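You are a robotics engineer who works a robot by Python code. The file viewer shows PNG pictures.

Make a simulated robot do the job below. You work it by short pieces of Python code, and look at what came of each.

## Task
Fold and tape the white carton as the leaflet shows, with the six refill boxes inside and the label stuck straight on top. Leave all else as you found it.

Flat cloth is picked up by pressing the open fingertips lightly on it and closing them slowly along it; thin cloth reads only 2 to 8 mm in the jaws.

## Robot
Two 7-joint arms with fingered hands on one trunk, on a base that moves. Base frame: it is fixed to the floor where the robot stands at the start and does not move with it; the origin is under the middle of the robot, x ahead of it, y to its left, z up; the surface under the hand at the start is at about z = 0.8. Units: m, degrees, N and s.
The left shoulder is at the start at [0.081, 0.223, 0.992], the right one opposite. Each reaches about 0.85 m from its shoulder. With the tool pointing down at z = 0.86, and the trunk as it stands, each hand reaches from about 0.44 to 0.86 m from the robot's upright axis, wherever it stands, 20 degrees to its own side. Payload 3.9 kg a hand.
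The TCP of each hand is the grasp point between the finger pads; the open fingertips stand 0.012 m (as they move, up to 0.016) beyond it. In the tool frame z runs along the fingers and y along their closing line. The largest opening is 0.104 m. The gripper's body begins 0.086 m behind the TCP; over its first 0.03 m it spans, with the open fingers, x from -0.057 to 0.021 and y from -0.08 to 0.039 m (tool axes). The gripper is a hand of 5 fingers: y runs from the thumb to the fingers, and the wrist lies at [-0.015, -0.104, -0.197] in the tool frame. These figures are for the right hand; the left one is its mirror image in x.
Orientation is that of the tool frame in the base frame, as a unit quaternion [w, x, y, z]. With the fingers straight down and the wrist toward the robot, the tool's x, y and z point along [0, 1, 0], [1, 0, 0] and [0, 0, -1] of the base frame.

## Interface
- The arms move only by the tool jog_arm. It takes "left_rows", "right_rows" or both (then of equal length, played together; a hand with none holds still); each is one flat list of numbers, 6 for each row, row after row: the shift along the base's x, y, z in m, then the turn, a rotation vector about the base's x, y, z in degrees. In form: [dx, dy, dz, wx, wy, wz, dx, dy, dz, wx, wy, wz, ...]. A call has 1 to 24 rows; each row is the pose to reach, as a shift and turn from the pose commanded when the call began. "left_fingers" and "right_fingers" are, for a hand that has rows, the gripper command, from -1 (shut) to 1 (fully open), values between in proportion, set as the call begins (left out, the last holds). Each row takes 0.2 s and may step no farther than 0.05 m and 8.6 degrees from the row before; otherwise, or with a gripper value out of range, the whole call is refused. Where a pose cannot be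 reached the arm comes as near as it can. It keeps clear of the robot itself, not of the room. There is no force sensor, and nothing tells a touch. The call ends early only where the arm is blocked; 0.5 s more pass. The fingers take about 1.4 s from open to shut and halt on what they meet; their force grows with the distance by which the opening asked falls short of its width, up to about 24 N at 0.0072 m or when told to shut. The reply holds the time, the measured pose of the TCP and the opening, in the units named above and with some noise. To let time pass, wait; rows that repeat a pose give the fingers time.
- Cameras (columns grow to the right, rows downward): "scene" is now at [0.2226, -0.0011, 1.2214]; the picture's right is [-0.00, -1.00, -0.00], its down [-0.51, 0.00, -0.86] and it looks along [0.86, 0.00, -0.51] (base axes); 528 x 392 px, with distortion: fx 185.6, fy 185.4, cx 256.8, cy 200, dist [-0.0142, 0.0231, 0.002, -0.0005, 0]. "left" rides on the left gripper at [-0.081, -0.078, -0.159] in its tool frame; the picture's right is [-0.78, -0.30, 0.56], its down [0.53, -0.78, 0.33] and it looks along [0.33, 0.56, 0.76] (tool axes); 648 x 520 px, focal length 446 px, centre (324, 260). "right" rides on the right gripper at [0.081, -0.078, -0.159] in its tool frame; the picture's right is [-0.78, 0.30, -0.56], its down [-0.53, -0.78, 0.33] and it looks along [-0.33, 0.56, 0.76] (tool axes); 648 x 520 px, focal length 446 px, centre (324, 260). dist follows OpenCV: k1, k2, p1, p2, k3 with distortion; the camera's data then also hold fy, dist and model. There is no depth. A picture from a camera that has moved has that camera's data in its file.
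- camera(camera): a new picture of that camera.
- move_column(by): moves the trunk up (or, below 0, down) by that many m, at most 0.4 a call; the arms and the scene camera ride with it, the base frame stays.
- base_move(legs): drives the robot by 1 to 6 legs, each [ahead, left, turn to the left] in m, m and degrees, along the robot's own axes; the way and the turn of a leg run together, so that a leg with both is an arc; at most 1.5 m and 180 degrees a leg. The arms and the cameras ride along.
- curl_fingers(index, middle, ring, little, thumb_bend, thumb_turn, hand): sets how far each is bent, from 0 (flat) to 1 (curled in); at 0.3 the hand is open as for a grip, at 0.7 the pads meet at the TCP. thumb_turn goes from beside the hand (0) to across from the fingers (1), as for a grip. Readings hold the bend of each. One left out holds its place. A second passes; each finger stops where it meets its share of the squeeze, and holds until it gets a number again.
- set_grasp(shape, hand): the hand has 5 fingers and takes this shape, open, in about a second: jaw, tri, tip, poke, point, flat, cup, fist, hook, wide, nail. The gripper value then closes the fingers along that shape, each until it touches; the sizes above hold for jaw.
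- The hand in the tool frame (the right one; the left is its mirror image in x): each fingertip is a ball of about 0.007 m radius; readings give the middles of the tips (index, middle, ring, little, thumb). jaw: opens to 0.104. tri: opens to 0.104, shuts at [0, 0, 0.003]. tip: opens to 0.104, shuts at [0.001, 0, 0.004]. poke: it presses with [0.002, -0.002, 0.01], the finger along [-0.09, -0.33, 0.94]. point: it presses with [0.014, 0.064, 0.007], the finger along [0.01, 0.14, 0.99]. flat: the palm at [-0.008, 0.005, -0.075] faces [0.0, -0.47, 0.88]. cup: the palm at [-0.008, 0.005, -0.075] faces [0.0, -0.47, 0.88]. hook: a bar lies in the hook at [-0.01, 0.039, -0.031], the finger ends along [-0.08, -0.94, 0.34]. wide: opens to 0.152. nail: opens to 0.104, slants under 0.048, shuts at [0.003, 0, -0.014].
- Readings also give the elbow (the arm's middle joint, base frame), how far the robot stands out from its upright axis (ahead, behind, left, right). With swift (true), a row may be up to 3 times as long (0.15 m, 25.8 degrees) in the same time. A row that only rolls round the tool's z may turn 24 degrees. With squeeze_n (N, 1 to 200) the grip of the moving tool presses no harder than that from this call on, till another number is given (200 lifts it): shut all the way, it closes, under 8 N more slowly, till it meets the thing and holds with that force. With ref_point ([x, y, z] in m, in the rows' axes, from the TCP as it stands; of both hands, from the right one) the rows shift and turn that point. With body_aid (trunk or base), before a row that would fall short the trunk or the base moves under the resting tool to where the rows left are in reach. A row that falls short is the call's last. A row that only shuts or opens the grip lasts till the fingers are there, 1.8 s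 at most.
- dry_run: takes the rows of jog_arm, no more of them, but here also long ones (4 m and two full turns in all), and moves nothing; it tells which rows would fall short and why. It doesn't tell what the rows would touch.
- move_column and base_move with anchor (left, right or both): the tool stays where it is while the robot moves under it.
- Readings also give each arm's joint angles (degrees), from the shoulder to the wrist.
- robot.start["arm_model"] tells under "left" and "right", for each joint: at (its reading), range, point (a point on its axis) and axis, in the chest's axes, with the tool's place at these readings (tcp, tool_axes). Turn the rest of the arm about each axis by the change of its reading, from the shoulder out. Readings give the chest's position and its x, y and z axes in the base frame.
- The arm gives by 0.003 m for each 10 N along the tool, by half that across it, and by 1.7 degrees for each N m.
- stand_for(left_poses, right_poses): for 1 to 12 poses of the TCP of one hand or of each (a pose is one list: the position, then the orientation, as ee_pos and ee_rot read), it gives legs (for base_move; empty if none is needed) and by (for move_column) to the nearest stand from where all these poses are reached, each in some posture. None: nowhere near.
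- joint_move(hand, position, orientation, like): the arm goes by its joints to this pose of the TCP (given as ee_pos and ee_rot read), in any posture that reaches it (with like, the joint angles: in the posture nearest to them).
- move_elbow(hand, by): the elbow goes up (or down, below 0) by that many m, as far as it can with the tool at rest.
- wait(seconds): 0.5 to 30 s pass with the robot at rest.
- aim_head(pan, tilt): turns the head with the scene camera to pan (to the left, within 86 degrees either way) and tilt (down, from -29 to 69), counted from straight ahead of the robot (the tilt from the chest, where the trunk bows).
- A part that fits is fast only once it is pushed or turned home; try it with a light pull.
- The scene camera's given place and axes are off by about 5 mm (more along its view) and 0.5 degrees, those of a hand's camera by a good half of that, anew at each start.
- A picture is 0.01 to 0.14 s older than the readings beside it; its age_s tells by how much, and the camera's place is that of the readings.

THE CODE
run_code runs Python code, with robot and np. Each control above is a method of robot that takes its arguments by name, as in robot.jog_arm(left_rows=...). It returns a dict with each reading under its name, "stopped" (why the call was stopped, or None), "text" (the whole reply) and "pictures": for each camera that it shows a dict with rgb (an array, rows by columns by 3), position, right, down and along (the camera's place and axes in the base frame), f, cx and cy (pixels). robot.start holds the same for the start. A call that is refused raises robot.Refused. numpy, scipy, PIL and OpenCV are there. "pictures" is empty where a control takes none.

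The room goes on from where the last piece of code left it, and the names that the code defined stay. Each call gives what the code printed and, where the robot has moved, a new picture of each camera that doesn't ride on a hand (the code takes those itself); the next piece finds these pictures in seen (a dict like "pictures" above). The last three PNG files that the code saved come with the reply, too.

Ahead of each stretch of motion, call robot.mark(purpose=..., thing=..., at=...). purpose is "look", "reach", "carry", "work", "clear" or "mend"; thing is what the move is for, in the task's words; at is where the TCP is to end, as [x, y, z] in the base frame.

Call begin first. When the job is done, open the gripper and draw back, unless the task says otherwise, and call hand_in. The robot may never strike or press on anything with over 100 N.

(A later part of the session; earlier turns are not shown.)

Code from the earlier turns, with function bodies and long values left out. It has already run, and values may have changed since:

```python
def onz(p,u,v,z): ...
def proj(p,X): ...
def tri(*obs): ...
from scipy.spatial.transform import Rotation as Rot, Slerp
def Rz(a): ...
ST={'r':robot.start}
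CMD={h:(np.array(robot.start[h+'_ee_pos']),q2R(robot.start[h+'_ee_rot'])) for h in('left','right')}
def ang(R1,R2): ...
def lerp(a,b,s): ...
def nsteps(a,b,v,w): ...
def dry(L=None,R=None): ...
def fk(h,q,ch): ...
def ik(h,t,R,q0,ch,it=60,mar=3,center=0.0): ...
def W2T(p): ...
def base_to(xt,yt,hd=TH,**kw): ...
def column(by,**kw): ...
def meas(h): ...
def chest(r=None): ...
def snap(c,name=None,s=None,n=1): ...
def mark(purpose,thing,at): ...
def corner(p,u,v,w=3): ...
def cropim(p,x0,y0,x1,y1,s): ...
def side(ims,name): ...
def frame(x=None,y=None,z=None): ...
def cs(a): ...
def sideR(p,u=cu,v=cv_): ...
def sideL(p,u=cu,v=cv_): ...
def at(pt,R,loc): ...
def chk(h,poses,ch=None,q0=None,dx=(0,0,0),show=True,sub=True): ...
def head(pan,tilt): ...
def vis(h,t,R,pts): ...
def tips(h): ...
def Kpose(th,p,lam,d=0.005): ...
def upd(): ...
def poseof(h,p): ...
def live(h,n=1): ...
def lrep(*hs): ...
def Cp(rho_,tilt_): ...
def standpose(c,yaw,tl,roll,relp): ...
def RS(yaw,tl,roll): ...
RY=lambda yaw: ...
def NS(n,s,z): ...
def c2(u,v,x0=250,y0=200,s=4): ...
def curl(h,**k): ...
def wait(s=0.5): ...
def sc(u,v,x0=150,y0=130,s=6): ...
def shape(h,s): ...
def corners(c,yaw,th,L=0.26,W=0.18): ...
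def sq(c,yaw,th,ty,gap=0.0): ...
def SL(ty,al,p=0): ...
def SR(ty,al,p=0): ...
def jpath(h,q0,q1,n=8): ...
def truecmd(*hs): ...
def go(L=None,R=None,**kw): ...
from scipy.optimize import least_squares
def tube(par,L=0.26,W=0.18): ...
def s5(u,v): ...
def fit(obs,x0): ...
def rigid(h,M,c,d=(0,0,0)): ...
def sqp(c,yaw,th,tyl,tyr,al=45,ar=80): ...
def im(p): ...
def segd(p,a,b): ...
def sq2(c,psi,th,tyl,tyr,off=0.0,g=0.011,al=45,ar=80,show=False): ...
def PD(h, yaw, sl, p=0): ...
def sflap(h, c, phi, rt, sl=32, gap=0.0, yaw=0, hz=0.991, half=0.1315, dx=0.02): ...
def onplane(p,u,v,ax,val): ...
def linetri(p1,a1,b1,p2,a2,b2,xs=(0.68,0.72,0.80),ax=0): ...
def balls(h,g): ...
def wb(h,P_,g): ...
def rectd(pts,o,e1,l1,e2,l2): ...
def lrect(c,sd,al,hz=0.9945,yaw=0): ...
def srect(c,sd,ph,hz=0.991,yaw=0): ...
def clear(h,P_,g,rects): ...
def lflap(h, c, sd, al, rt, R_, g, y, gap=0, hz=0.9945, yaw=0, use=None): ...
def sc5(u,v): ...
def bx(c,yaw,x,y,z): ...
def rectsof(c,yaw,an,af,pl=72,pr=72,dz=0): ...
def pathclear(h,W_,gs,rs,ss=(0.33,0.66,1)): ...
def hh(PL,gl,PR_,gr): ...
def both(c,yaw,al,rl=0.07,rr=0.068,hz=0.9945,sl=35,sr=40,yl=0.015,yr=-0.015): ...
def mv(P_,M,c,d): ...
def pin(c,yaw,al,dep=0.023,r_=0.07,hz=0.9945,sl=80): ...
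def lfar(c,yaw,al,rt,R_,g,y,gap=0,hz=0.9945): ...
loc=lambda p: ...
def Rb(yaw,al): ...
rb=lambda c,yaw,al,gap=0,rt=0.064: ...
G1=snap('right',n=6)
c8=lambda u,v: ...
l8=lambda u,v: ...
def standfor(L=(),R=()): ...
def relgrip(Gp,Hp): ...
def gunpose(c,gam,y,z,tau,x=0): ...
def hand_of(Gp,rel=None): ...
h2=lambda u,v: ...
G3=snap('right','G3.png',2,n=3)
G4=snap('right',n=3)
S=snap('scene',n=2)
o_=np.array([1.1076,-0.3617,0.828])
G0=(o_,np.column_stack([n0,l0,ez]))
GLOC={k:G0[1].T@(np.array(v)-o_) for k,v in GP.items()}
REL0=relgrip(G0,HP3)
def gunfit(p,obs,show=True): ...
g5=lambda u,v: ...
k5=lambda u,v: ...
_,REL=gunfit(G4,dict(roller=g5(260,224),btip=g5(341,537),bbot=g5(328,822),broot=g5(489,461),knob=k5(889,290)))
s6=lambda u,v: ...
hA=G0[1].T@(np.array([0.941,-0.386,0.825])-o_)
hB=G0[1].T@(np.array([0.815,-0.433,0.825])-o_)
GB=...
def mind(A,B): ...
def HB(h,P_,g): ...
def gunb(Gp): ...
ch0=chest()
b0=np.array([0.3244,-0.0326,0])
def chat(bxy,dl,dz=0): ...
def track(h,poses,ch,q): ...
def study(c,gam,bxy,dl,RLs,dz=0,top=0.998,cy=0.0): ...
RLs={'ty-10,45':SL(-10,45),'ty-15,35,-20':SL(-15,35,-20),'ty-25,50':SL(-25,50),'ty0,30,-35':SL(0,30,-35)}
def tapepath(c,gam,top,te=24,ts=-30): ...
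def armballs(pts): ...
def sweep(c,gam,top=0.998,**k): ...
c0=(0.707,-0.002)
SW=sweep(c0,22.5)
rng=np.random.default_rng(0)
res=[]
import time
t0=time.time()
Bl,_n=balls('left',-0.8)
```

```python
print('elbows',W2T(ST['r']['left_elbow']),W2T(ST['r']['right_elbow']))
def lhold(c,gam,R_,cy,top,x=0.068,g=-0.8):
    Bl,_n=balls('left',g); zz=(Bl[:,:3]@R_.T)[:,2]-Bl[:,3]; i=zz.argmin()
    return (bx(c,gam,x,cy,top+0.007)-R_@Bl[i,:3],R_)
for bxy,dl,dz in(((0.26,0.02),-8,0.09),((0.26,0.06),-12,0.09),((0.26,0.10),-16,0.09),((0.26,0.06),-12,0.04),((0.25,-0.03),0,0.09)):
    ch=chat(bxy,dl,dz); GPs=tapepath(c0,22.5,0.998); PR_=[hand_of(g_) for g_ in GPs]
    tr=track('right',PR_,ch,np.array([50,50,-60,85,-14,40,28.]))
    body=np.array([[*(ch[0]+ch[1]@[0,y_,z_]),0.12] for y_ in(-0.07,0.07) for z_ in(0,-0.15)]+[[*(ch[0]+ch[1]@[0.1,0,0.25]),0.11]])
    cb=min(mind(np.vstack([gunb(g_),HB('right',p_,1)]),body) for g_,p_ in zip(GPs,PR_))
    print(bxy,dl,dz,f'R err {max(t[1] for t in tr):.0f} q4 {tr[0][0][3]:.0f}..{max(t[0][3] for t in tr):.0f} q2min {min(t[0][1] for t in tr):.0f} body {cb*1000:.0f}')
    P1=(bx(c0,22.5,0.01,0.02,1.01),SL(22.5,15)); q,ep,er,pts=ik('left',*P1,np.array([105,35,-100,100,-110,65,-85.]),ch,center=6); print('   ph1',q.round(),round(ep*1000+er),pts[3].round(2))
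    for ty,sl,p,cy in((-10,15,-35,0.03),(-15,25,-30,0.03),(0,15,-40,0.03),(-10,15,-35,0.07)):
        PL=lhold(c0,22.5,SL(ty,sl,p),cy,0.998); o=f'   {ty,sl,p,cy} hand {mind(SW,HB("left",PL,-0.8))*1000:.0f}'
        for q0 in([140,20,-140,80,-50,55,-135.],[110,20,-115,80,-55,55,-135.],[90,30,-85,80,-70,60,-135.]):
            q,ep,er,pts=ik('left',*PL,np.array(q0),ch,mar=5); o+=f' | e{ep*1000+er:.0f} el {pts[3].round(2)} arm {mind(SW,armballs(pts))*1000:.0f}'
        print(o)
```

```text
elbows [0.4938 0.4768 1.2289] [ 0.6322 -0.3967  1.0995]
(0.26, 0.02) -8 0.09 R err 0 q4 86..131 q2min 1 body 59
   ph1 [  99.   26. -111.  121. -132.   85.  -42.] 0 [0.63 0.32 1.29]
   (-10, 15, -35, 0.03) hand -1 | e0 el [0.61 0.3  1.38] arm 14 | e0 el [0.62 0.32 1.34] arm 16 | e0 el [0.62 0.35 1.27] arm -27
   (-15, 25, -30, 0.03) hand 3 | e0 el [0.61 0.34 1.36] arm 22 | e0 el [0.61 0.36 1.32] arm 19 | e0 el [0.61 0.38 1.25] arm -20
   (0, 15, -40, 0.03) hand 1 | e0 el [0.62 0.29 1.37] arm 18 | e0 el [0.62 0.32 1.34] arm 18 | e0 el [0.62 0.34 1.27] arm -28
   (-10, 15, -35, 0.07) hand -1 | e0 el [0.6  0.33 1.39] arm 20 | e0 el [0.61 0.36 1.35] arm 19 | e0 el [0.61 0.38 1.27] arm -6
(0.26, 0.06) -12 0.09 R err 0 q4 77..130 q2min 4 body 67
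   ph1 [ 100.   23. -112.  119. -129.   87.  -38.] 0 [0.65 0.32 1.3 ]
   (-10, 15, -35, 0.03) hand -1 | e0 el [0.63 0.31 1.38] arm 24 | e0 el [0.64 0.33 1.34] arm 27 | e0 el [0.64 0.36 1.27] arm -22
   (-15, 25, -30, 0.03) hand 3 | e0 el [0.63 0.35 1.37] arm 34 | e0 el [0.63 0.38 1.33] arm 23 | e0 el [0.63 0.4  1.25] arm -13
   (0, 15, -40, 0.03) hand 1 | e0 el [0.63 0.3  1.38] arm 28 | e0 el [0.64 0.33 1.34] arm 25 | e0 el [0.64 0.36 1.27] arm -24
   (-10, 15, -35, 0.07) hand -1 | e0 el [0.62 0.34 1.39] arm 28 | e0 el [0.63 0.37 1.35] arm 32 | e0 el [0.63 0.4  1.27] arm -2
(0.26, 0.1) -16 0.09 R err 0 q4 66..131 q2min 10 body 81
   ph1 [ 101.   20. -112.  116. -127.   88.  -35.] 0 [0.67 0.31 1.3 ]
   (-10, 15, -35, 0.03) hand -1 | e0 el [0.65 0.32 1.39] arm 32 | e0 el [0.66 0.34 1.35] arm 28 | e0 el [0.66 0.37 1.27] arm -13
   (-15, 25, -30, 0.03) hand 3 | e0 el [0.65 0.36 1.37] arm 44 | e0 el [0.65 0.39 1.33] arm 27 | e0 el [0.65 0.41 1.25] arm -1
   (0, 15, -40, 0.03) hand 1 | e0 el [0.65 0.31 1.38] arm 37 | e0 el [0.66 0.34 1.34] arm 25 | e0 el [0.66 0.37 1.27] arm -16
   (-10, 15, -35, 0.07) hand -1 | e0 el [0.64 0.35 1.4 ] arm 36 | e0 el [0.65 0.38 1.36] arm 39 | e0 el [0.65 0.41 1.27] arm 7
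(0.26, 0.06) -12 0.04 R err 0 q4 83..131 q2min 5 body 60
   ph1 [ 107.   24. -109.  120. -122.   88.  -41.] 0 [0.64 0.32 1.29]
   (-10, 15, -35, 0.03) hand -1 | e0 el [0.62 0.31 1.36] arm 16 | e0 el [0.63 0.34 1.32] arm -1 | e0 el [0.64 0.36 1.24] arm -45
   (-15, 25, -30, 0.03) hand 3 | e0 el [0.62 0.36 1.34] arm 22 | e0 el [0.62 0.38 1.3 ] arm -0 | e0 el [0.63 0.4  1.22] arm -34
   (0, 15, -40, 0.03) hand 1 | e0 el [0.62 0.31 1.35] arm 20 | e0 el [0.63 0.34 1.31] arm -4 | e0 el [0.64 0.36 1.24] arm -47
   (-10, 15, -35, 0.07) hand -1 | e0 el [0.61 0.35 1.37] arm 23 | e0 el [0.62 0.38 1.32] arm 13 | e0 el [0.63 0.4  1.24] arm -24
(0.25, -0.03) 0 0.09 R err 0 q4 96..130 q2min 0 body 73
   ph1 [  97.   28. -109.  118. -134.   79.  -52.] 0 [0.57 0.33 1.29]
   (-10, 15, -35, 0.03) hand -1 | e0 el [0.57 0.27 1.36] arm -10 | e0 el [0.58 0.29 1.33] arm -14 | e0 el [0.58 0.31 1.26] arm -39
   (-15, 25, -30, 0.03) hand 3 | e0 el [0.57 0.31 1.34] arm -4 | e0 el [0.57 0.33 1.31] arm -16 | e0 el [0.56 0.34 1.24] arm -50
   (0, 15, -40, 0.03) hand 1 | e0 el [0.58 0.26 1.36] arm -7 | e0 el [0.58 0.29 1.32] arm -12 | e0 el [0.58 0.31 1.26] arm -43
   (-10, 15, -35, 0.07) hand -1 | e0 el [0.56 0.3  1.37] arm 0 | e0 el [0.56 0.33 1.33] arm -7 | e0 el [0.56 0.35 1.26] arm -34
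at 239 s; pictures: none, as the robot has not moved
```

```python
gam=22.5
def gun_of(Hp,rel=None):
    rel=rel or REL; R_=Hp[1]@rel[1].T; return (Hp[0]-R_@rel[0],R_)
Hs=hand_of(gunpose(c0,gam,-0.185,0.955,-30)); print(Hs[0].round(3))
H0=CMD['right']
WR=[(np.array([0.945,-0.335,0.935]),lerp(H0,Hs,0.15)[1]),(np.array([0.89,-0.315,1.015]),lerp(H0,Hs,0.5)[1]),(np.array([0.835,-0.275,1.06]),lerp(H0,Hs,0.85)[1]),Hs]
cur=H0
for P_ in WR:
    for s in(0.5,1):
        g_=gunb(gun_of(lerp(cur,P_,s))); print('low',(g_[:,2]-g_[:,3]).min().round(3),'xmax',(g_[:,0]+g_[:,3]).max().round(3),'roller',g_[15,:3].round(3),'handle end',g_[5,:3].round(3))
    cur=P_
HOV=(bx(c0,gam,0.004,0.02,1.09),SL(gam,12))
WL=[lerp(CMD['left'],HOV,s) for s in(0.25,0.5,0.75,1)]
rs=rectsof(c0,gam,47,38,88,88); pathclear('left',WL,[0.3,0.6,1,1,1],rs,(1,))
r=dry(L=WL,R=WR); _=chk('right',WR); _=chk('left',WL)
```

```text
[ 0.79  -0.235  1.057]
low 0.852 xmax 1.095 roller [ 1.08  -0.33   0.909] handle end [ 0.821 -0.481  0.88 ]
low 0.879 xmax 1.078 roller [ 1.061 -0.308  0.946] handle end [ 0.831 -0.501  0.926]
low 0.914 xmax 1.036 roller [ 1.013 -0.254  0.985] handle end [ 0.867 -0.515  1.019]
low 0.951 xmax 0.981 roller [ 0.954 -0.214  1.006] handle end [ 0.894 -0.485  1.123]
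low 0.976 xmax 0.922 roller [ 0.891 -0.186  0.997] handle end [ 0.897 -0.407  1.201]
low 0.971 xmax 0.885 roller [ 0.835 -0.182  0.984] handle end [ 0.866 -0.307  1.256]
low 0.956 xmax 0.866 roller [ 0.805 -0.176  0.969] handle end [ 0.832 -0.252  1.259]
low 0.943 xmax 0.846 roller [ 0.778 -0.173  0.955] handle end [ 0.792 -0.199  1.255]
l 0 1 near:68(ttip) far:38(ttip) sl:104(rtip) sr:150(itip)
l 1 1 near:45(ttip) far:52(ttip) sl:97(rtip) sr:134(itip)
l 2 1 near:34(ttip) far:47(mtip) sl:88(rtip) sr:116(itip)
l 3 1 near:36(ttip) far:24(mtip) sl:82(mtip) sr:101(itip)
right hand would fall short: row 2, 3, 4 (row 2: joint 3, 5 at its end (1 is at the shoulder); short by 0.043 m and 27.0 degrees; another posture of the arm reaches the last pose; with body_aid the robot looks for a place from which the rows are in reach)
left fingertips at the last pose, as now bent (base frame): [[0.718, -0.194, 1.087], [0.717, -0.177, 1.084], [0.716, -0.16, 1.084], [0.714, -0.144, 1.093], [0.635, -0.195, 1.087]]
right fingertips at the last pose, as now bent (base frame): [[0.677, -0.398, 1.071], [0.684, -0.405, 1.085], [0.684, -0.415, 1.101], [0.67, -0.422, 1.117], [0.693, -0.512, 1.038]]
r 0 [  98   35 -117   89 -142   86  -44] err 0mm 0.0deg elbow [ 0.63 -0.43  1.19] wrist [ 0.81 -0.22  1.07]
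r 1 [ 121   28 -144  117 -161   92  -53] err 41mm 18.0deg elbow [ 0.61 -0.4   1.3 ] wrist [ 0.69 -0.2   1.09]
r 2 [  24   75  -30  115 -161  -15 -169] err 21mm 9.5deg elbow [ 0.4  -0.57  1.09] wrist [ 0.67 -0.43  1.08]
r 3 [ 123   78 -133  115 -161  -30 -169] err 35mm 14.9deg elbow [ 0.43 -0.57  1.21] wrist [ 0.68 -0.42  1.14]
l 0 [ 112   57  -88  131 -108   74  -77] err 0mm 0.0deg elbow [0.53 0.45 1.24] wrist [0.62 0.17 1.28]
l 1 [ 115   48  -90  132 -108   82  -68] err 0mm 0.0deg elbow [0.56 0.42 1.26] wrist [0.61 0.12 1.28]
l 2 [ 119   38  -94  131 -106   87  -60] err 0mm 0.0deg elbow [0.58 0.38 1.3 ] wrist [0.6  0.08 1.28]
l 3 [ 125   28  -99  129 -100   89  -53] err 0mm 0.0deg elbow [0.6  0.33 1.33] wrist [0.59 0.03 1.28]
at 239 s; pictures: scene
```

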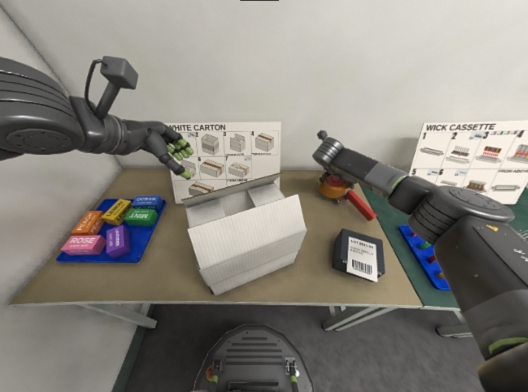

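```python
ch=chest(); qa=ik('right',*CMD['right'],np.array(ST['r']['right_joint angles'],float),ch)[0]
for q0 in([61,56,-63,85,-14,40,28.],[85,56,-90,100,-30,40,40.]):
    qb,ep,er,pts=ik('right',*Hs,np.array(q0),ch); print(qa.round(),qb.round(),ep,er,pts[3].round(2))
    for s in np.linspace(0,1,9):
        t_,R_,pts,_=fk('right',qa+(qb-qa)*s,ch); g_=gunb(gun_of((t_,R_)))
        print(round(s,2),t_.round(3),'low',(g_[:,2]-g_[:,3]).min().round(3),'xmax',(g_[:,0]+g_[:,3]).max().round(3),'roller',g_[15,:3].round(2),'handle end',g_[5,:3].round(2),'n',gun_of((t_,R_))[1][:,0].round(2))
```

```text
[  77.   28.  -83.   61. -141.   89.  -56.] [ 32.  77. -44. 116.   6.  29.  -1.] 1.8039041166086657e-05 0.0014423047384256045 [ 0.4  -0.57  1.11]
0.0 [ 0.975 -0.341  0.873] low 0.821 xmax 1.108 roller [ 1.09 -0.35  0.87] handle end [ 0.81 -0.46  0.84] n [ 0.99 -0.07  0.08]
0.12 [ 0.933 -0.292  0.824] low 0.741 xmax 1.063 roller [ 1.05 -0.31  0.81] handle end [ 0.76 -0.37  0.76] n [ 0.98 -0.17 -0.04]
0.25 [ 0.893 -0.244  0.816] low 0.727 xmax 1.018 roller [ 1.   -0.27  0.78] handle end [ 0.71 -0.27  0.75] n [ 0.94 -0.27 -0.2 ]
0.38 [ 0.861 -0.208  0.841] low 0.764 xmax 0.978 roller [ 0.96 -0.24  0.78] handle end [ 0.67 -0.17  0.79] n [ 0.85 -0.33 -0.42]
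0.5 [ 0.838 -0.19   0.886] low 0.792 xmax 0.943 roller [ 0.92 -0.21  0.81] handle end [ 0.65 -0.11  0.89] n [ 0.7  -0.3  -0.65]
0.62 [ 0.822 -0.19   0.939] low 0.825 xmax 0.91 roller [ 0.89 -0.2   0.84] handle end [ 0.67 -0.08  1.  ] n [ 0.51 -0.19 -0.84]
0.75 [ 0.811 -0.203  0.99 ] low 0.861 xmax 0.878 roller [ 0.85 -0.19  0.88] handle end [ 0.7  -0.1   1.12] n [ 0.28  0.   -0.96]
0.88 [ 0.801 -0.221  1.03 ] low 0.902 xmax 0.861 roller [ 0.82 -0.18  0.92] handle end [ 0.74 -0.14  1.21] n [ 0.04  0.23 -0.97]
1.0 [ 0.79  -0.235  1.057] low 0.943 xmax 0.846 roller [ 0.78 -0.17  0.96] handle end [ 0.79 -0.2   1.25] n [-0.19  0.46 -0.87]
[  77.   28.  -83.   61. -141.   89.  -56.] [ 48.  80. -62. 116.  16.  30. -10.] 1.7742987787718317e-05 0.0022670854570738938 [ 0.41 -0.57  1.13]
0.0 [ 0.975 -0.341  0.873] low 0.821 xmax 1.108 roller [ 1.09 -0.35  0.87] handle end [ 0.81 -0.46  0.84] n [ 0.99 -0.07  0.08]
0.12 [ 0.934 -0.296  0.831] low 0.751 xmax 1.065 roller [ 1.05 -0.31  0.81] handle end [ 0.76 -0.38  0.77] n [ 0.99 -0.15 -0.04]
0.25 [ 0.893 -0.249  0.826] low 0.739 xmax 1.018 roller [ 1.01 -0.27  0.79] handle end [ 0.71 -0.28  0.76] n [ 0.95 -0.23 -0.2 ]
0.38 [ 0.857 -0.21   0.851] low 0.776 xmax 0.975 roller [ 0.96 -0.23  0.8 ] handle end [ 0.66 -0.19  0.8 ] n [ 0.87 -0.28 -0.41]
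0.5 [ 0.831 -0.188  0.897] low 0.805 xmax 0.937 roller [ 0.92 -0.21  0.82] handle end [ 0.64 -0.12  0.89] n [ 0.73 -0.26 -0.63]
0.62 [ 0.815 -0.183  0.95 ] low 0.837 xmax 0.904 roller [ 0.88 -0.19  0.85] handle end [ 0.65 -0.09  1.01] n [ 0.54 -0.16 -0.82]
0.75 [ 0.805 -0.194  0.999] low 0.871 xmax 0.873 roller [ 0.85 -0.18  0.89] handle end [ 0.68 -0.1   1.12] n [ 0.31  0.01 -0.95]
0.88 [ 0.798 -0.214  1.036] low 0.907 xmax 0.858 roller [ 0.81 -0.18  0.92] handle end [ 0.73 -0.14  1.21] n [ 0.05  0.23 -0.97]
1.0 [ 0.79  -0.235  1.057] low 0.943 xmax 0.846 roller [ 0.78 -0.17  0.95] handle end [ 0.79 -0.2   1.25] n [-0.19  0.46 -0.87]
at 239 s; pictures: none, as the robot has not moved
```

```python
qb=np.array([32,77,-44,116,6,29,-1.]); qb=ik('right',*Hs,qb,ch)[0]
pos={0.12:(0.955,-0.335,0.93),0.25:(0.925,-0.325,0.975),0.4:(0.89,-0.31,1.015),0.55:(0.86,-0.295,1.045),0.7:(0.835,-0.275,1.065),0.85:(0.812,-0.255,1.068)}
WR=[(np.array(v),fk('right',qa+(qb-qa)*s,ch)[1]) for s,v in pos.items()]+[Hs]
cur=H0; rs=rectsof(c0,gam,47,38,88,88)
for P_ in WR:
    g_=gunb(gun_of(P_)); dmin=min((rectd(g_[:,:3],*rc)-g_[:,3]).min() for rc in rs.values())
    print('low',(g_[:,2]-g_[:,3]).min().round(3),'box',round(dmin,3),'roller',g_[15,:3].round(2),'handle end',g_[5,:3].round(2))
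WL=[lerp(CMD['left'],HOV,s) for s in np.linspace(1/7,1,7)]
r=dry(L=WL,R=WR); _=chk('right',WR)
```

```text
low 0.848 box 0.214 roller [ 1.07 -0.35  0.91] handle end [ 0.78 -0.42  0.87]
low 0.886 box 0.185 roller [ 1.04 -0.35  0.94] handle end [ 0.74 -0.35  0.9 ]
low 0.935 box 0.089 roller [ 0.99 -0.34  0.95] handle end [ 0.7  -0.26  0.98]
low 0.944 box 0.056 roller [ 0.94 -0.31  0.96] handle end [ 0.69 -0.2   1.07]
low 0.941 box 0.079 roller [ 0.89 -0.27  0.96] handle end [ 0.7  -0.17  1.17]
low 0.939 box 0.082 roller [ 0.83 -0.22  0.95] handle end [ 0.74 -0.17  1.24]
low 0.943 box 0.051 roller [ 0.78 -0.17  0.96] handle end [ 0.79 -0.2   1.25]
right hand would fall short: row 7 (row 7: joint 3, 5 at its end (1 is at the shoulder); short by 0.009 m and 103.0 degrees; another posture of the arm reaches the last pose; with body_aid the robot looks for a place from which the rows are in reach)
left fingertips at the last pose, as now bent (base frame): [[0.718, -0.194, 1.087], [0.717, -0.177, 1.084], [0.716, -0.16, 1.084], [0.714, -0.144, 1.093], [0.635, -0.195, 1.087]]
right fingertips at the last pose, as now bent (base frame): [[0.677, -0.398, 1.071], [0.684, -0.405, 1.085], [0.684, -0.415, 1.101], [0.67, -0.422, 1.117], [0.693, -0.512, 1.038]]
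r 0 [  91   38  -94   65 -106   82  -55] err 0mm 0.0deg elbow [ 0.62 -0.44  1.17] wrist [ 0.9  -0.32  1.14]
r 1 [ 92  46 -89  66 -84  83 -54] err 0mm 0.0deg elbow [ 0.59 -0.48  1.18] wrist [ 0.88 -0.39  1.18]
r 2 [ 89  55 -83  71 -62  81 -44] err 0mm 0.0deg elbow [ 0.55 -0.51  1.17] wrist [ 0.85 -0.45  1.18]
r 3 [ 80  64 -76  80 -43  73 -31] err 0mm 0.0deg elbow [ 0.51 -0.54  1.15] wrist [ 0.8  -0.48  1.16]
r 4 [ 69  71 -70  92 -25  59 -18] err 0mm 0.0deg elbow [ 0.46 -0.56  1.13] wrist [ 0.75 -0.48  1.12]
r 5 [ 58  77 -66 105  -7  44 -11] err 0mm 0.0deg elbow [ 0.43 -0.57  1.13] wrist [ 0.71 -0.45  1.09]
r 6 [ 47  80 -62 116  15  30 -10] err 0mm 0.0deg elbow [ 0.41 -0.57  1.13] wrist [ 0.66 -0.42  1.07]
at 239 s; pictures: scene
```

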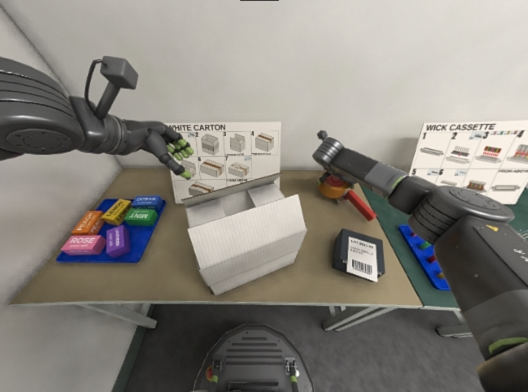

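```python
pos={0.03:(0.97,-0.34,0.925),0.12:(0.955,-0.335,0.975),0.25:(0.925,-0.325,1.015),0.4:(0.89,-0.315,1.04),0.55:(0.86,-0.30,1.06),0.7:(0.835,-0.28,1.07),0.85:(0.812,-0.258,1.068)}
WR=[(np.array(v),fk('right',qa+(qb-qa)*s,ch)[1]) for s,v in pos.items()]+[Hs]
for P_ in WR[:5]:
    g_=gunb(gun_of(P_)); print('low',(g_[:,2]-g_[:,3]).min().round(3),'handle end',g_[5,:3].round(2))
WL=[lerp(CMD['left'],HOV,s) for s in np.linspace(1/8,1,8)]
r=dry(L=WL[:5],R=WR[:5])
if 'every row' in r['text']:
    mark('carry','tape gun',Hs[0])
    go(L=WL[:5],R=WR[:5],lf=0.85,v=0.028,w=7)
    G5=snap('right'); side([im(G5)],'H.png')
    r=dry(L=WL[5:],R=WR[5:])
```

```text
low 0.864 handle end [ 0.81 -0.45  0.88]
low 0.893 handle end [ 0.78 -0.42  0.91]
low 0.926 handle end [ 0.74 -0.35  0.94]
low 0.96 handle end [ 0.7  -0.27  1.  ]
low 0.959 handle end [ 0.69 -0.2   1.09]
every row is in reach
left fingertips at the last pose, as now bent (base frame): [[0.752, -0.167, 1.1], [0.751, -0.151, 1.094], [0.752, -0.133, 1.092], [0.75, -0.116, 1.099], [0.668, -0.163, 1.099]]
right fingertips at the last pose, as now bent (base frame): [[0.709, -0.521, 1.006], [0.705, -0.508, 1.018], [0.695, -0.501, 1.032], [0.674, -0.503, 1.042], [0.76, -0.562, 1.107]]
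t 244.7
 left: pos [0.7248 0.0572 1.101 ] err [-1.1  0.5 -0.8]mm 0.5deg w=0.0942 q=[116.5, 44.0, -91.8, 132.7, -107.3, 84.5, -64.6]
 right: pos [ 0.8609 -0.3011  1.0614] err [ 0.9 -1.1  1.4]mm 0.3deg w=0.1 q=[56.3, 54.9, -33.0, 80.0, -63.8, 88.6, -18.8]
every row is in reach
left fingertips at the last pose, as now bent (base frame): [[0.733, -0.193, 1.087], [0.731, -0.176, 1.084], [0.729, -0.159, 1.084], [0.727, -0.141, 1.098], [0.621, -0.197, 1.087]]
right fingertips at the last pose, as now bent (base frame): [[0.677, -0.397, 1.071], [0.684, -0.404, 1.086], [0.684, -0.415, 1.101], [0.667, -0.42, 1.119], [0.693, -0.51, 1.038]]
at 245 s; pictures: scene, H.png
```

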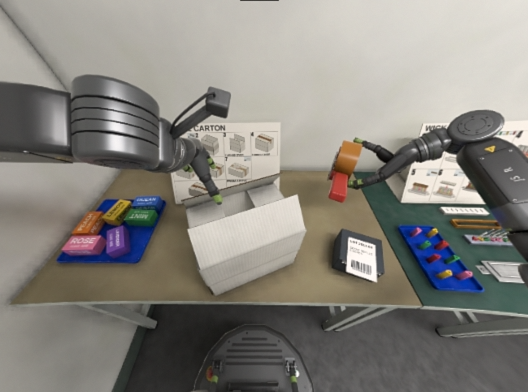

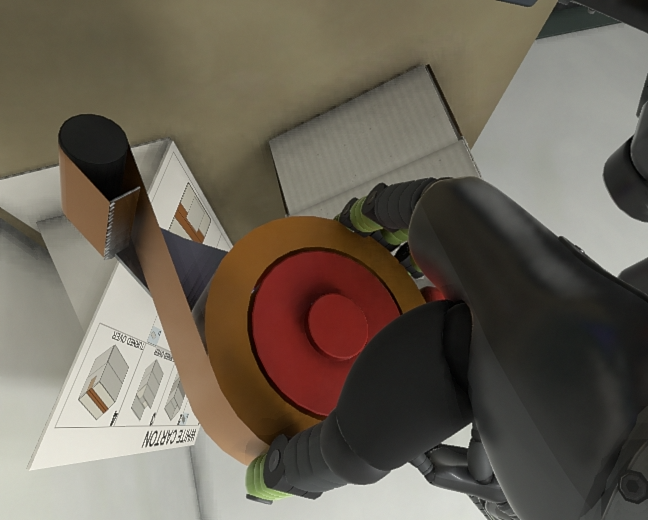

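```python
go(L=WL[5:],R=WR[5:],v=0.028,w=7)
keep=dict(CMD)
mark('reach','white carton',CMD['right'][0])
base_to(0.26,0.11,-17.2-17,anchor='both'); column(0.09,anchor='both'); truecmd('left'); truecmd('right')
for h in keep: print(h,(CMD[h][0]-keep[h][0]).round(4),ang(CMD[h][1],keep[h][1]))
lrep('left','right'); print(ST['r']['left_joint angles'],ST['r']['right_joint angles'],W2T(ST['r']['left_elbow']),W2T(ST['r']['right_elbow']))
S=snap('scene'); Lp=snap('left'); Rp=snap('right')
side([im(Lp),im(Rp)],'H.png')
```

```text
t 248.3
 left: pos [0.7026 0.0174 1.0901] err [-0.5 -0.6  0.1]mm 0.3deg w=0.0942 q=[118.3, 29.1, -92.8, 130.0, -103.1, 94.3, -54.1]
 right: pos [ 0.7908 -0.2349  1.0566] err [1.3 0.5 0.1]mm 0.2deg w=0.1001 q=[12.5, 66.8, -17.0, 116.3, -23.9, 30.7, 24.3]
base T [0.2586 0.1112 0.    ] -34.2 None
chest [0.2342 0.1143 1.265 ] [0.829, -0.5592, -0.0033] [-0.381, 0.011] None
left cmd shift [ 0.5  1.1 -0.3] 5
right cmd shift [1.3 0.7 0.6] 5
left [-0.0013 -0.0016  0.0001] 0.5767747375390955
right [-0.0009 -0.001  -0.0002] 0.18843072089210716
 live left [0.7008 0.0164 1.0895] err [-1.  -0.  -0.7] 0.22 bend [0.33, 0.33, 0.33, 0.34, 0.34, 0.98] 
   tips [[0.7542, 0.0304, 1.0866], [0.7484, 0.0461, 1.0825], [0.6483, -0.0049, 1.0871]]
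 live right [ 0.7893 -0.2357  1.0533] err [ 0.7  0.7 -3. ] 0.29 bend [0.3, 0.3, 0.33, 0.31, 0.39, 0.97] 
   tips [[0.7641, -0.1798, 1.0662], [0.7726, -0.1845, 1.0809], [0.8122, -0.2837, 1.0332]]
[107.7, 19.3, -105.6, 113.5, -112.7, 92.0, -42.6] [49.0, 34.5, -39.8, 53.6, -34.7, 73.5, 16.7] [0.6494 0.3161 1.3566] [ 0.3639 -0.341   1.0948]
at 255 s; pictures: scene, H.png
```

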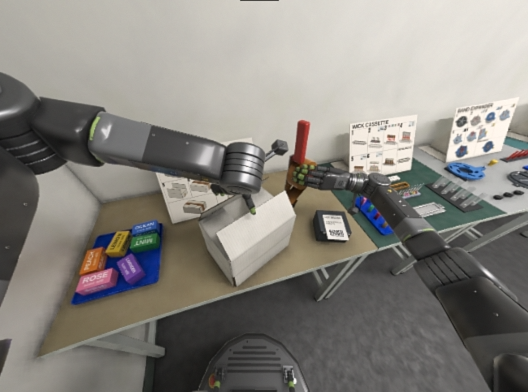

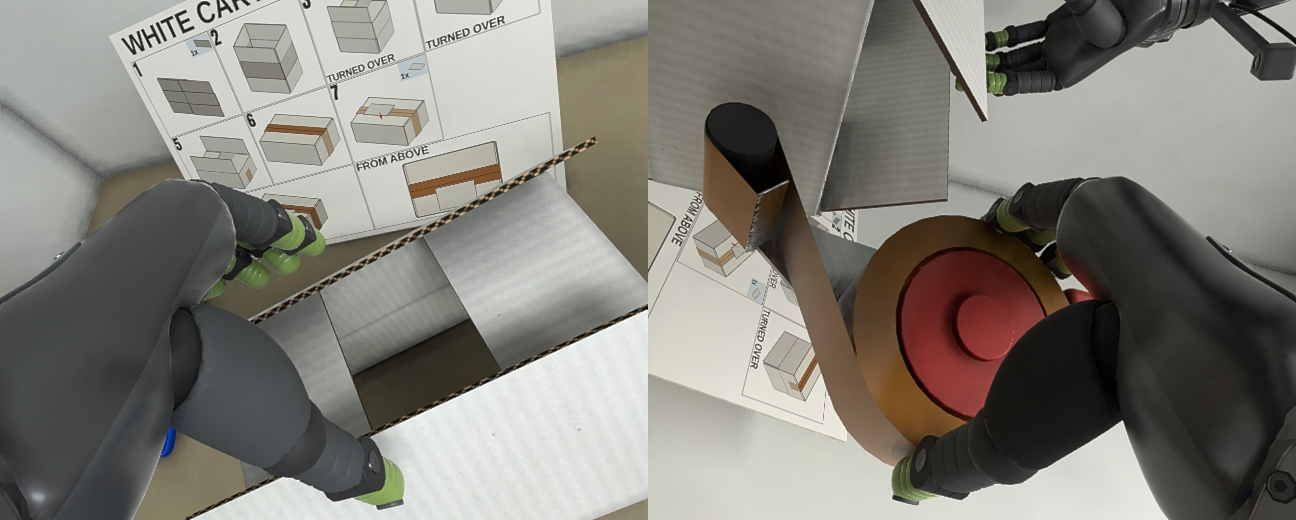

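```python
print(ST['r']['right_fingertips'])
Rp=snap('right',n=2)
side([cropim(Rp,40,85,160,265,5),cropim(Rp,280,270,400,390,5)],'H.png')
side([cropim(S,185,110,345,300,5)],'S.png')
```

```text
[[0.0075, 0.0622, 0.0006], [-0.0096, 0.0596, 0.0036], [-0.0267, 0.0554, 0.0002], [-0.0428, 0.0571, -0.021], [0.0016, -0.0568, 0.002]]
at 255 s; pictures: H.png, S.png
```

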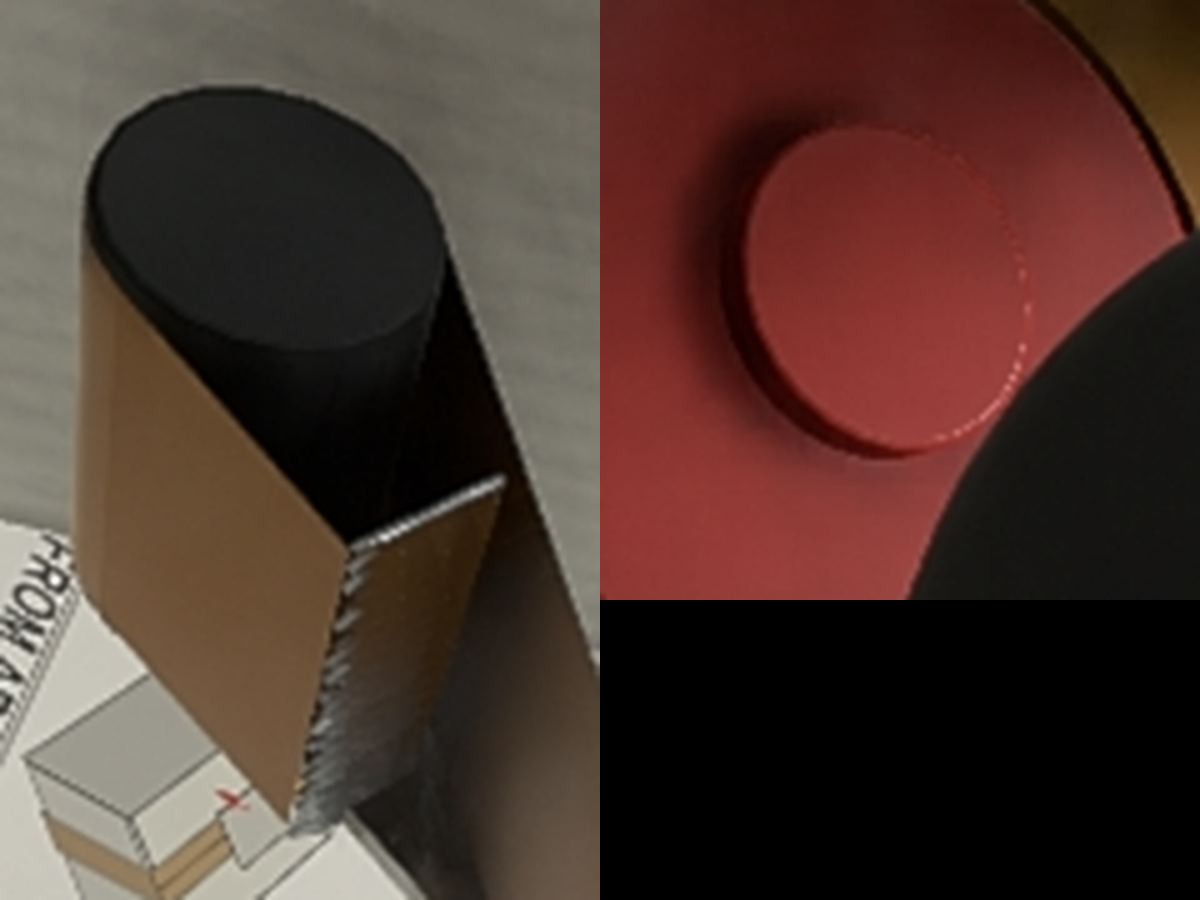

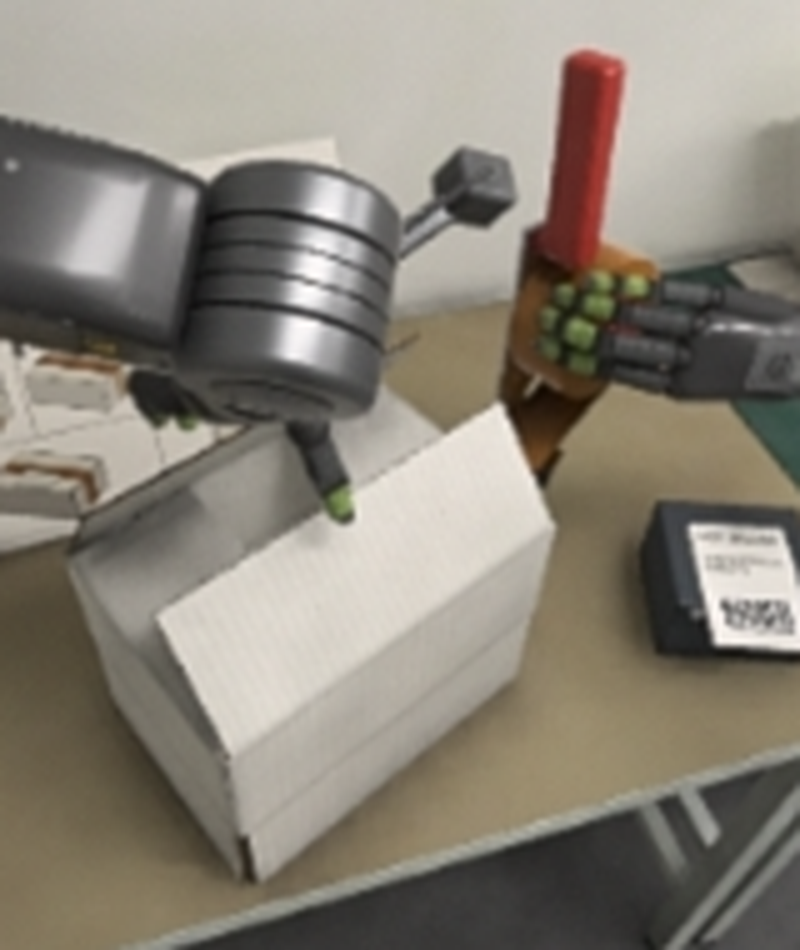

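```python
g5=lambda u,v:(40+u/5-0.4,85+v/5-0.4)
Gn,REL=gunfit(Rp,dict(roller=g5(270,219),btip=g5(349,549),bbot=g5(292,832),broot=g5(504,481),knob=k5(889,290)))
print(Gn[0].round(4),Gn[1].round(3))
ft=tri((Lp,595,139),(Rp,947-648,200)); Bc=tri((Lp,546,174),(Rp,818-648,214)); nt=onz(Lp,647,309,1.057)
print('far tip',ft,'B',Bc)
print('near edge',linetri(Lp,(187,519),(647,309),S,(185+160/5-.4,110+614/5-.4),(185+500/5-.4,110+404/5-.4),xs=(-0.11,0,0.1),ax=1).round(4))
print('near corner', tri((Rp,986-648,120),(S,185+500/5-.4,110+404/5-.4)), onz(Rp,986-648,120,1.057))
print('near edge by left',onz(Lp,187,519,1.057),nt,'far edge',onz(Lp,247,320,ft[0][2]))
```

```text
gun shift mm [ 3.   1.9 -2.8] turn deg (n,l,a) [-2.7 -9.3  0.5] res [ 0.1 -0.2  0.  -0.2  0.1  0.  -0.2  0.5  0.1 -0. ]
[ 0.7682 -0.1761  0.9501] [[-0.269 -0.316 -0.91 ]
 [ 0.429  0.806 -0.407]
 [-0.862  0.5    0.081]]
far tip (array([ 0.7988, -0.1039,  1.0661]), [0.0001, 0.0001]) B (array([ 0.8399, -0.0918,  0.9883]), [0.0018, 0.0018])
near edge [[ 0.7144 -0.11    1.0707]
 [ 0.6675  0.      1.072 ]
 [ 0.6248  0.1     1.0732]]
near corner (array([ 0.7307, -0.1309,  1.0596]), [0.0008, 0.0008]) [ 0.7284 -0.1362  1.057 ]
near edge by left [0.6279 0.1013 1.057 ] [ 0.7164 -0.1073  1.057 ] far edge [0.7241 0.0762 1.0661]
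at 255 s; pictures: none, as the robot has not moved
```

```python
c0=(0.706,-0.0045); gam=22.7
RH=SL(gam,15,4)
steps=[(35,0.068,0.85),(48,0.067,0.5),(60,0.066,0.1),(75,0.065,-0.2),(90,0.063,-0.3)]
FP=[lfar(c0,gam,a_,r_,RH,g_,0.022) for a_,r_,g_ in steps]
locb=lambda p:(Rz(-gam)@(np.array(p)-[*c0,0])).round(4)
for p,(a_,r_,g_) in zip(FP,steps): print(locb(p[0]),clear('left',p,g_,rectsof(c0,gam,max(a_,44),a_,90,90)), 'thumb',locb(wb('left',p,g_)[0][16]))
print('now',locb(CMD['left'][0]))
Lh=HB('left',FP[-1],-0.3)
for k in((-0.145,0.95,-30),(-0.133,1.01,-25),(-0.10,1.01,-20),(-0.08,1.01,-20),(-0.08,1.01,-10),(-0.06,1.01,-20)):
    g_=gunpose(c0,gam,*k); print(k,round(mind(np.vstack([gunb(g_),HB('right',hand_of(g_),1)]),Lh)*1000))
r=dry(L=FP)
```

```text
[0.0069 0.028  1.0561] near:-1(ttip) far:-0(rtip) sl:52(ttip) sr:81(ttip) thumb [-0.0488  0.026   1.0489]
[0.0038 0.0288 1.0511] near:-6(ttip) far:-0(rtip) sl:44(rtip) sr:77(ttip) thumb [-0.0426  0.0263  1.0418]
[0.0049 0.0294 1.0434] near:-5(ttip) far:0(rtip) sl:34(rtip) sr:72(itip) thumb [-0.0311  0.0267  1.0334]
[0.004  0.0295 1.0295] near:-1(ttip) far:0(rtip) sl:20(rtip) sr:64(itip) thumb [-0.0242  0.027   1.02  ]
[0.0028 0.0295 1.0132] near:1(ttip) far:0(rtip) sl:4(rtip) sr:58(itip) thumb [-0.0228  0.027   1.0041]
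now [0.0042 0.021  1.0901]
(-0.145, 0.95, -30) 145
(-0.133, 1.01, -25) 105
(-0.1, 1.01, -20) 61
(-0.08, 1.01, -20) 42
(-0.08, 1.01, -10) 16
(-0.06, 1.01, -20) 24
every row is in reach
left fingertips at the last pose, as now bent (base frame): [[0.728, -0.184, 1.015], [0.727, -0.168, 1.01], [0.725, -0.15, 1.01], [0.721, -0.132, 1.022], [0.618, -0.19, 1.006]]
at 255 s; pictures: scene
```

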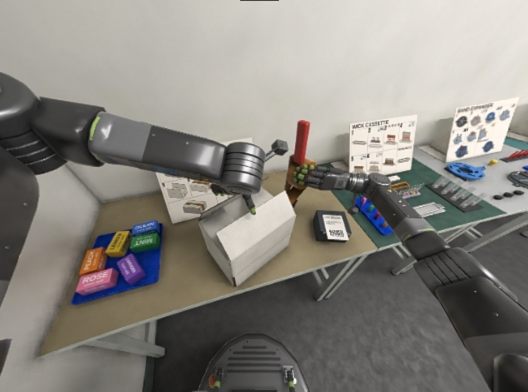

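```python
FP=[lfar(c0,gam,a_,r_,RH,g_,0.015) for a_,r_,g_ in steps]
mark('work','long bottom flaps of the white carton',FP[-1][0])
go(L=[FP[0]],v=0.012,quiet=True)
go(L=FP[1:3],lf=0.1,v=0.005,quiet=True)
lrep('left')
S=snap('scene'); Lp=snap('left'); Rp=snap('right')
side([im(Lp),im(Rp)],'H.png')
```

```text
live left [0.7009 0.0171 1.0451] err [-1.  -0.9  1.6] 0.25 bend [0.4, 0.37, 0.35, 0.44, 0.39, 0.98] 
   tips [[0.7456, 0.0294, 1.0457], [0.7429, 0.045, 1.0416], [0.6598, -0.0032, 1.0384]]
at 257 s; pictures: scene, H.png
```

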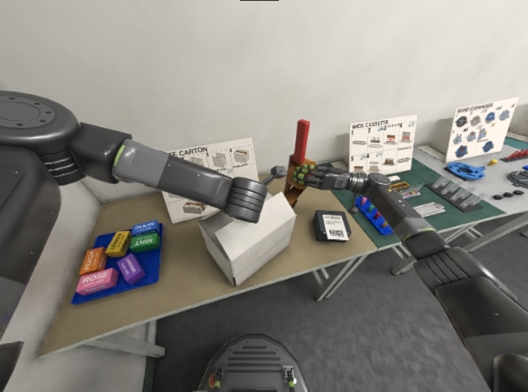

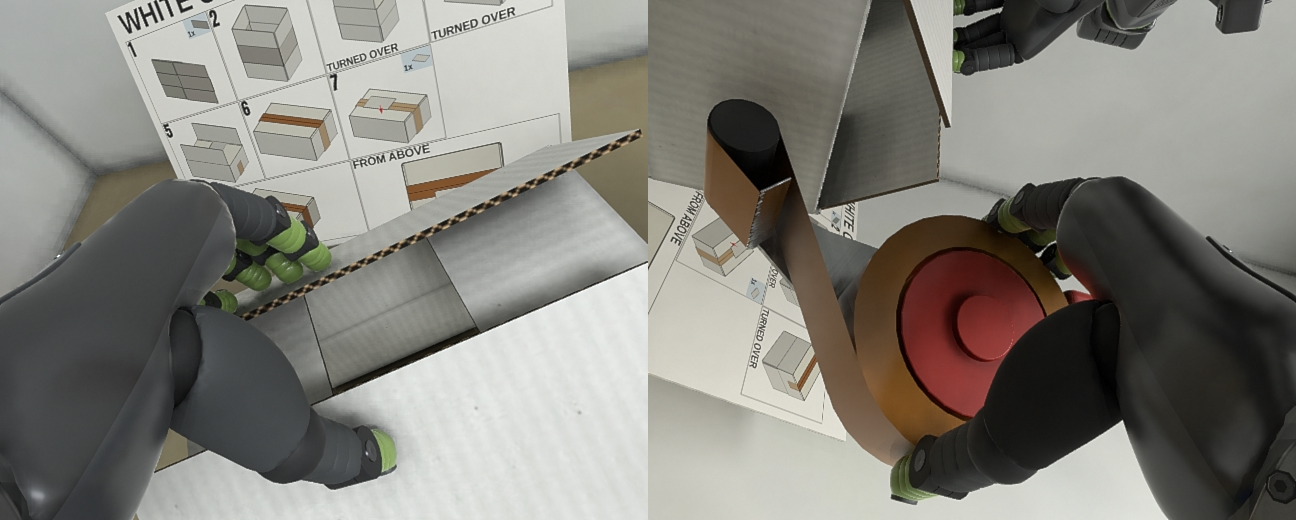

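```python
go(L=FP[3:],lf=-0.3,v=0.003)
lrep('left')
S=snap('scene'); Lp=snap('left'); Rp=snap('right')
side([im(Lp),im(Rp)],'H.png')
print([locb(t_) for t_ in tips('left')])
```

```text
t 259.9
 left: pos [0.7001 0.0179 1.0181] err [0.2 0.6 4.9]mm 0.5deg w=0.0525 q=[100.2, 15.9, -113.4, 115.1, -126.5, 92.2, -30.8]
 live left [0.6998 0.0181 1.0173] err [-0.   0.8  4.1] 0.52 bend [0.52, 0.44, 0.44, 0.44, 0.53, 0.99] 
   tips [[0.7294, 0.0237, 1.0174], [0.7341, 0.0419, 1.014], [0.675, 0.0043, 1.0122]]
[array([0.0327, 0.0168, 1.0182]), array([0.044 , 0.0318, 1.0149]), array([0.0453, 0.0497, 1.0137]), array([0.0454, 0.0685, 1.022 ]), array([-0.025 ,  0.0198,  1.0129])]
at 261 s; pictures: scene, H.png
```

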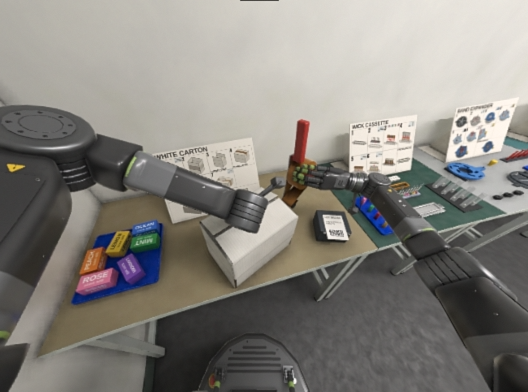

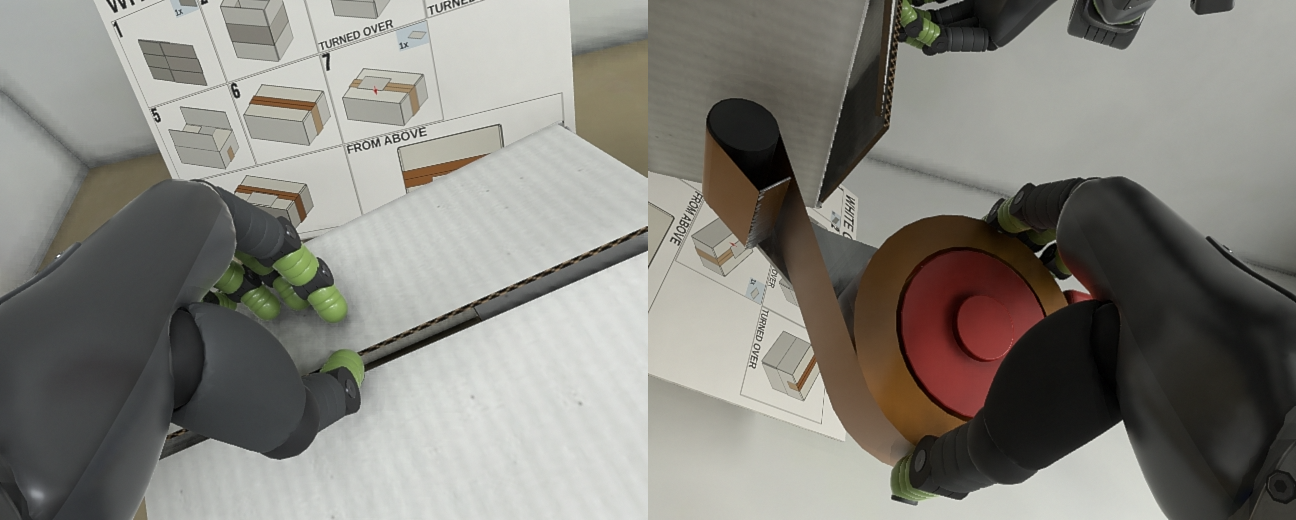

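```python
print('far edge',[locb(p) for p in linetri(Lp,(165,437),(647,229),Rp,(886-648,128),(897-648,0),xs=(-0.12,0),ax=1)])
print('far edge at z',[locb(onz(Lp,647,229,z)) for z in(1.005,1.015)],[locb(onz(Rp,238,128,z)) for z in(1.005,1.015)])
Bc=tri((Lp,563,123),(Rp,819-648,207)); print('B',locb(Bc[0]),Bc[1])
side([cropim(Rp,150,0,310,240,4)],'H.png')
side([cropim(S,185,160,345,300,6)],'S.png')
```

```text
far edge [array([-0.0039, -0.1236,  1.0119]), array([-0.0034,  0.0063,  1.0091])]
far edge at z [array([-0.0006, -0.115 ,  1.005 ]), array([-0.0055, -0.1095,  1.015 ])] [array([-0.0418, -0.1695,  1.005 ]), array([ 0.012, -0.117,  1.015])]
B [ 0.0845 -0.132   0.9902] [0.0006, 0.0006]
at 261 s; pictures: H.png, S.png
```

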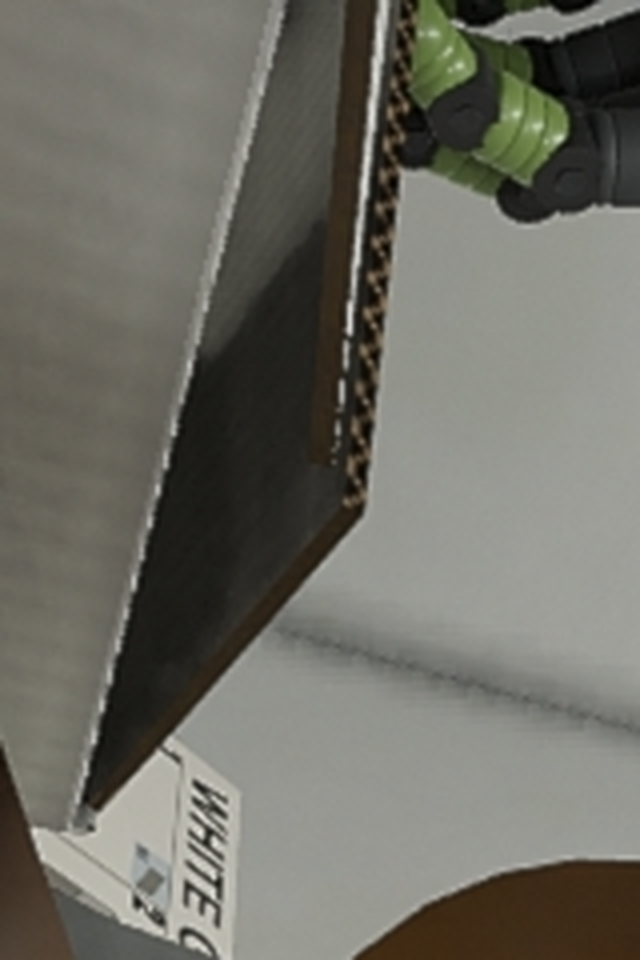

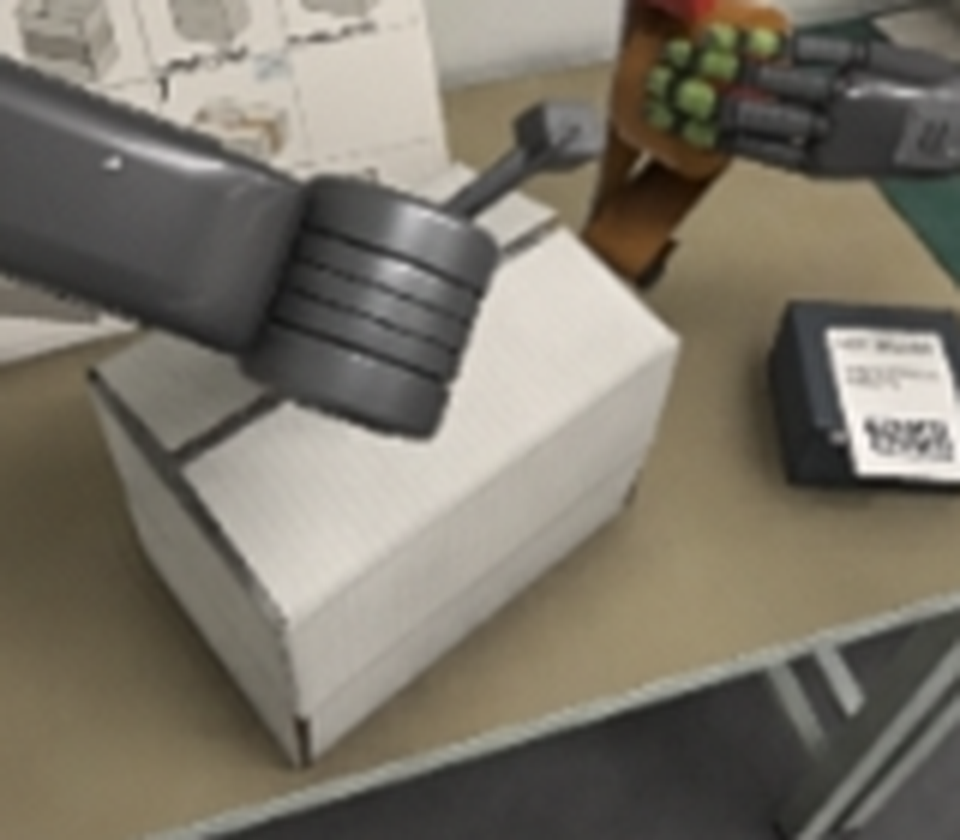

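```python
go(L=[(CMD['left'][0]+Rz(gam)@[0.0,0,-0.012],CMD['left'][1])],v=0.003)
lrep('left')
S=snap('scene'); Lp=snap('left'); Rp=snap('right')
side([im(Lp),cropim(Rp,40,0,320,260,2)],'H.png')
side([cropim(S,185,160,345,300,6)],'S.png')
print([locb(t_) for t_ in tips('left')])
```

```text
t 261.9
 left: pos [0.7015 0.0181 1.0082] err [1.6 0.7 7. ]mm 0.8deg w=0.0341 q=[99.1, 15.6, -114.5, 114.5, -127.9, 91.9, -30.0]
 live left [0.7019 0.0189 1.0078] err [2.  1.6 6.6] 0.63 bend [0.58, 0.58, 0.51, 0.44, 0.59, 1.0] 
   tips [[0.7253, 0.021, 1.0064], [0.7204, 0.037, 1.0038], [0.6858, 0.0106, 1.0056]]
[array([0.027 , 0.0155, 1.0068]), array([0.0287, 0.0321, 1.0043]), array([0.0378, 0.0498, 1.0033]), array([0.0462, 0.0664, 1.0118]), array([-0.0135,  0.0211,  1.006 ])]
at 262 s; pictures: scene, H.png, S.png
```

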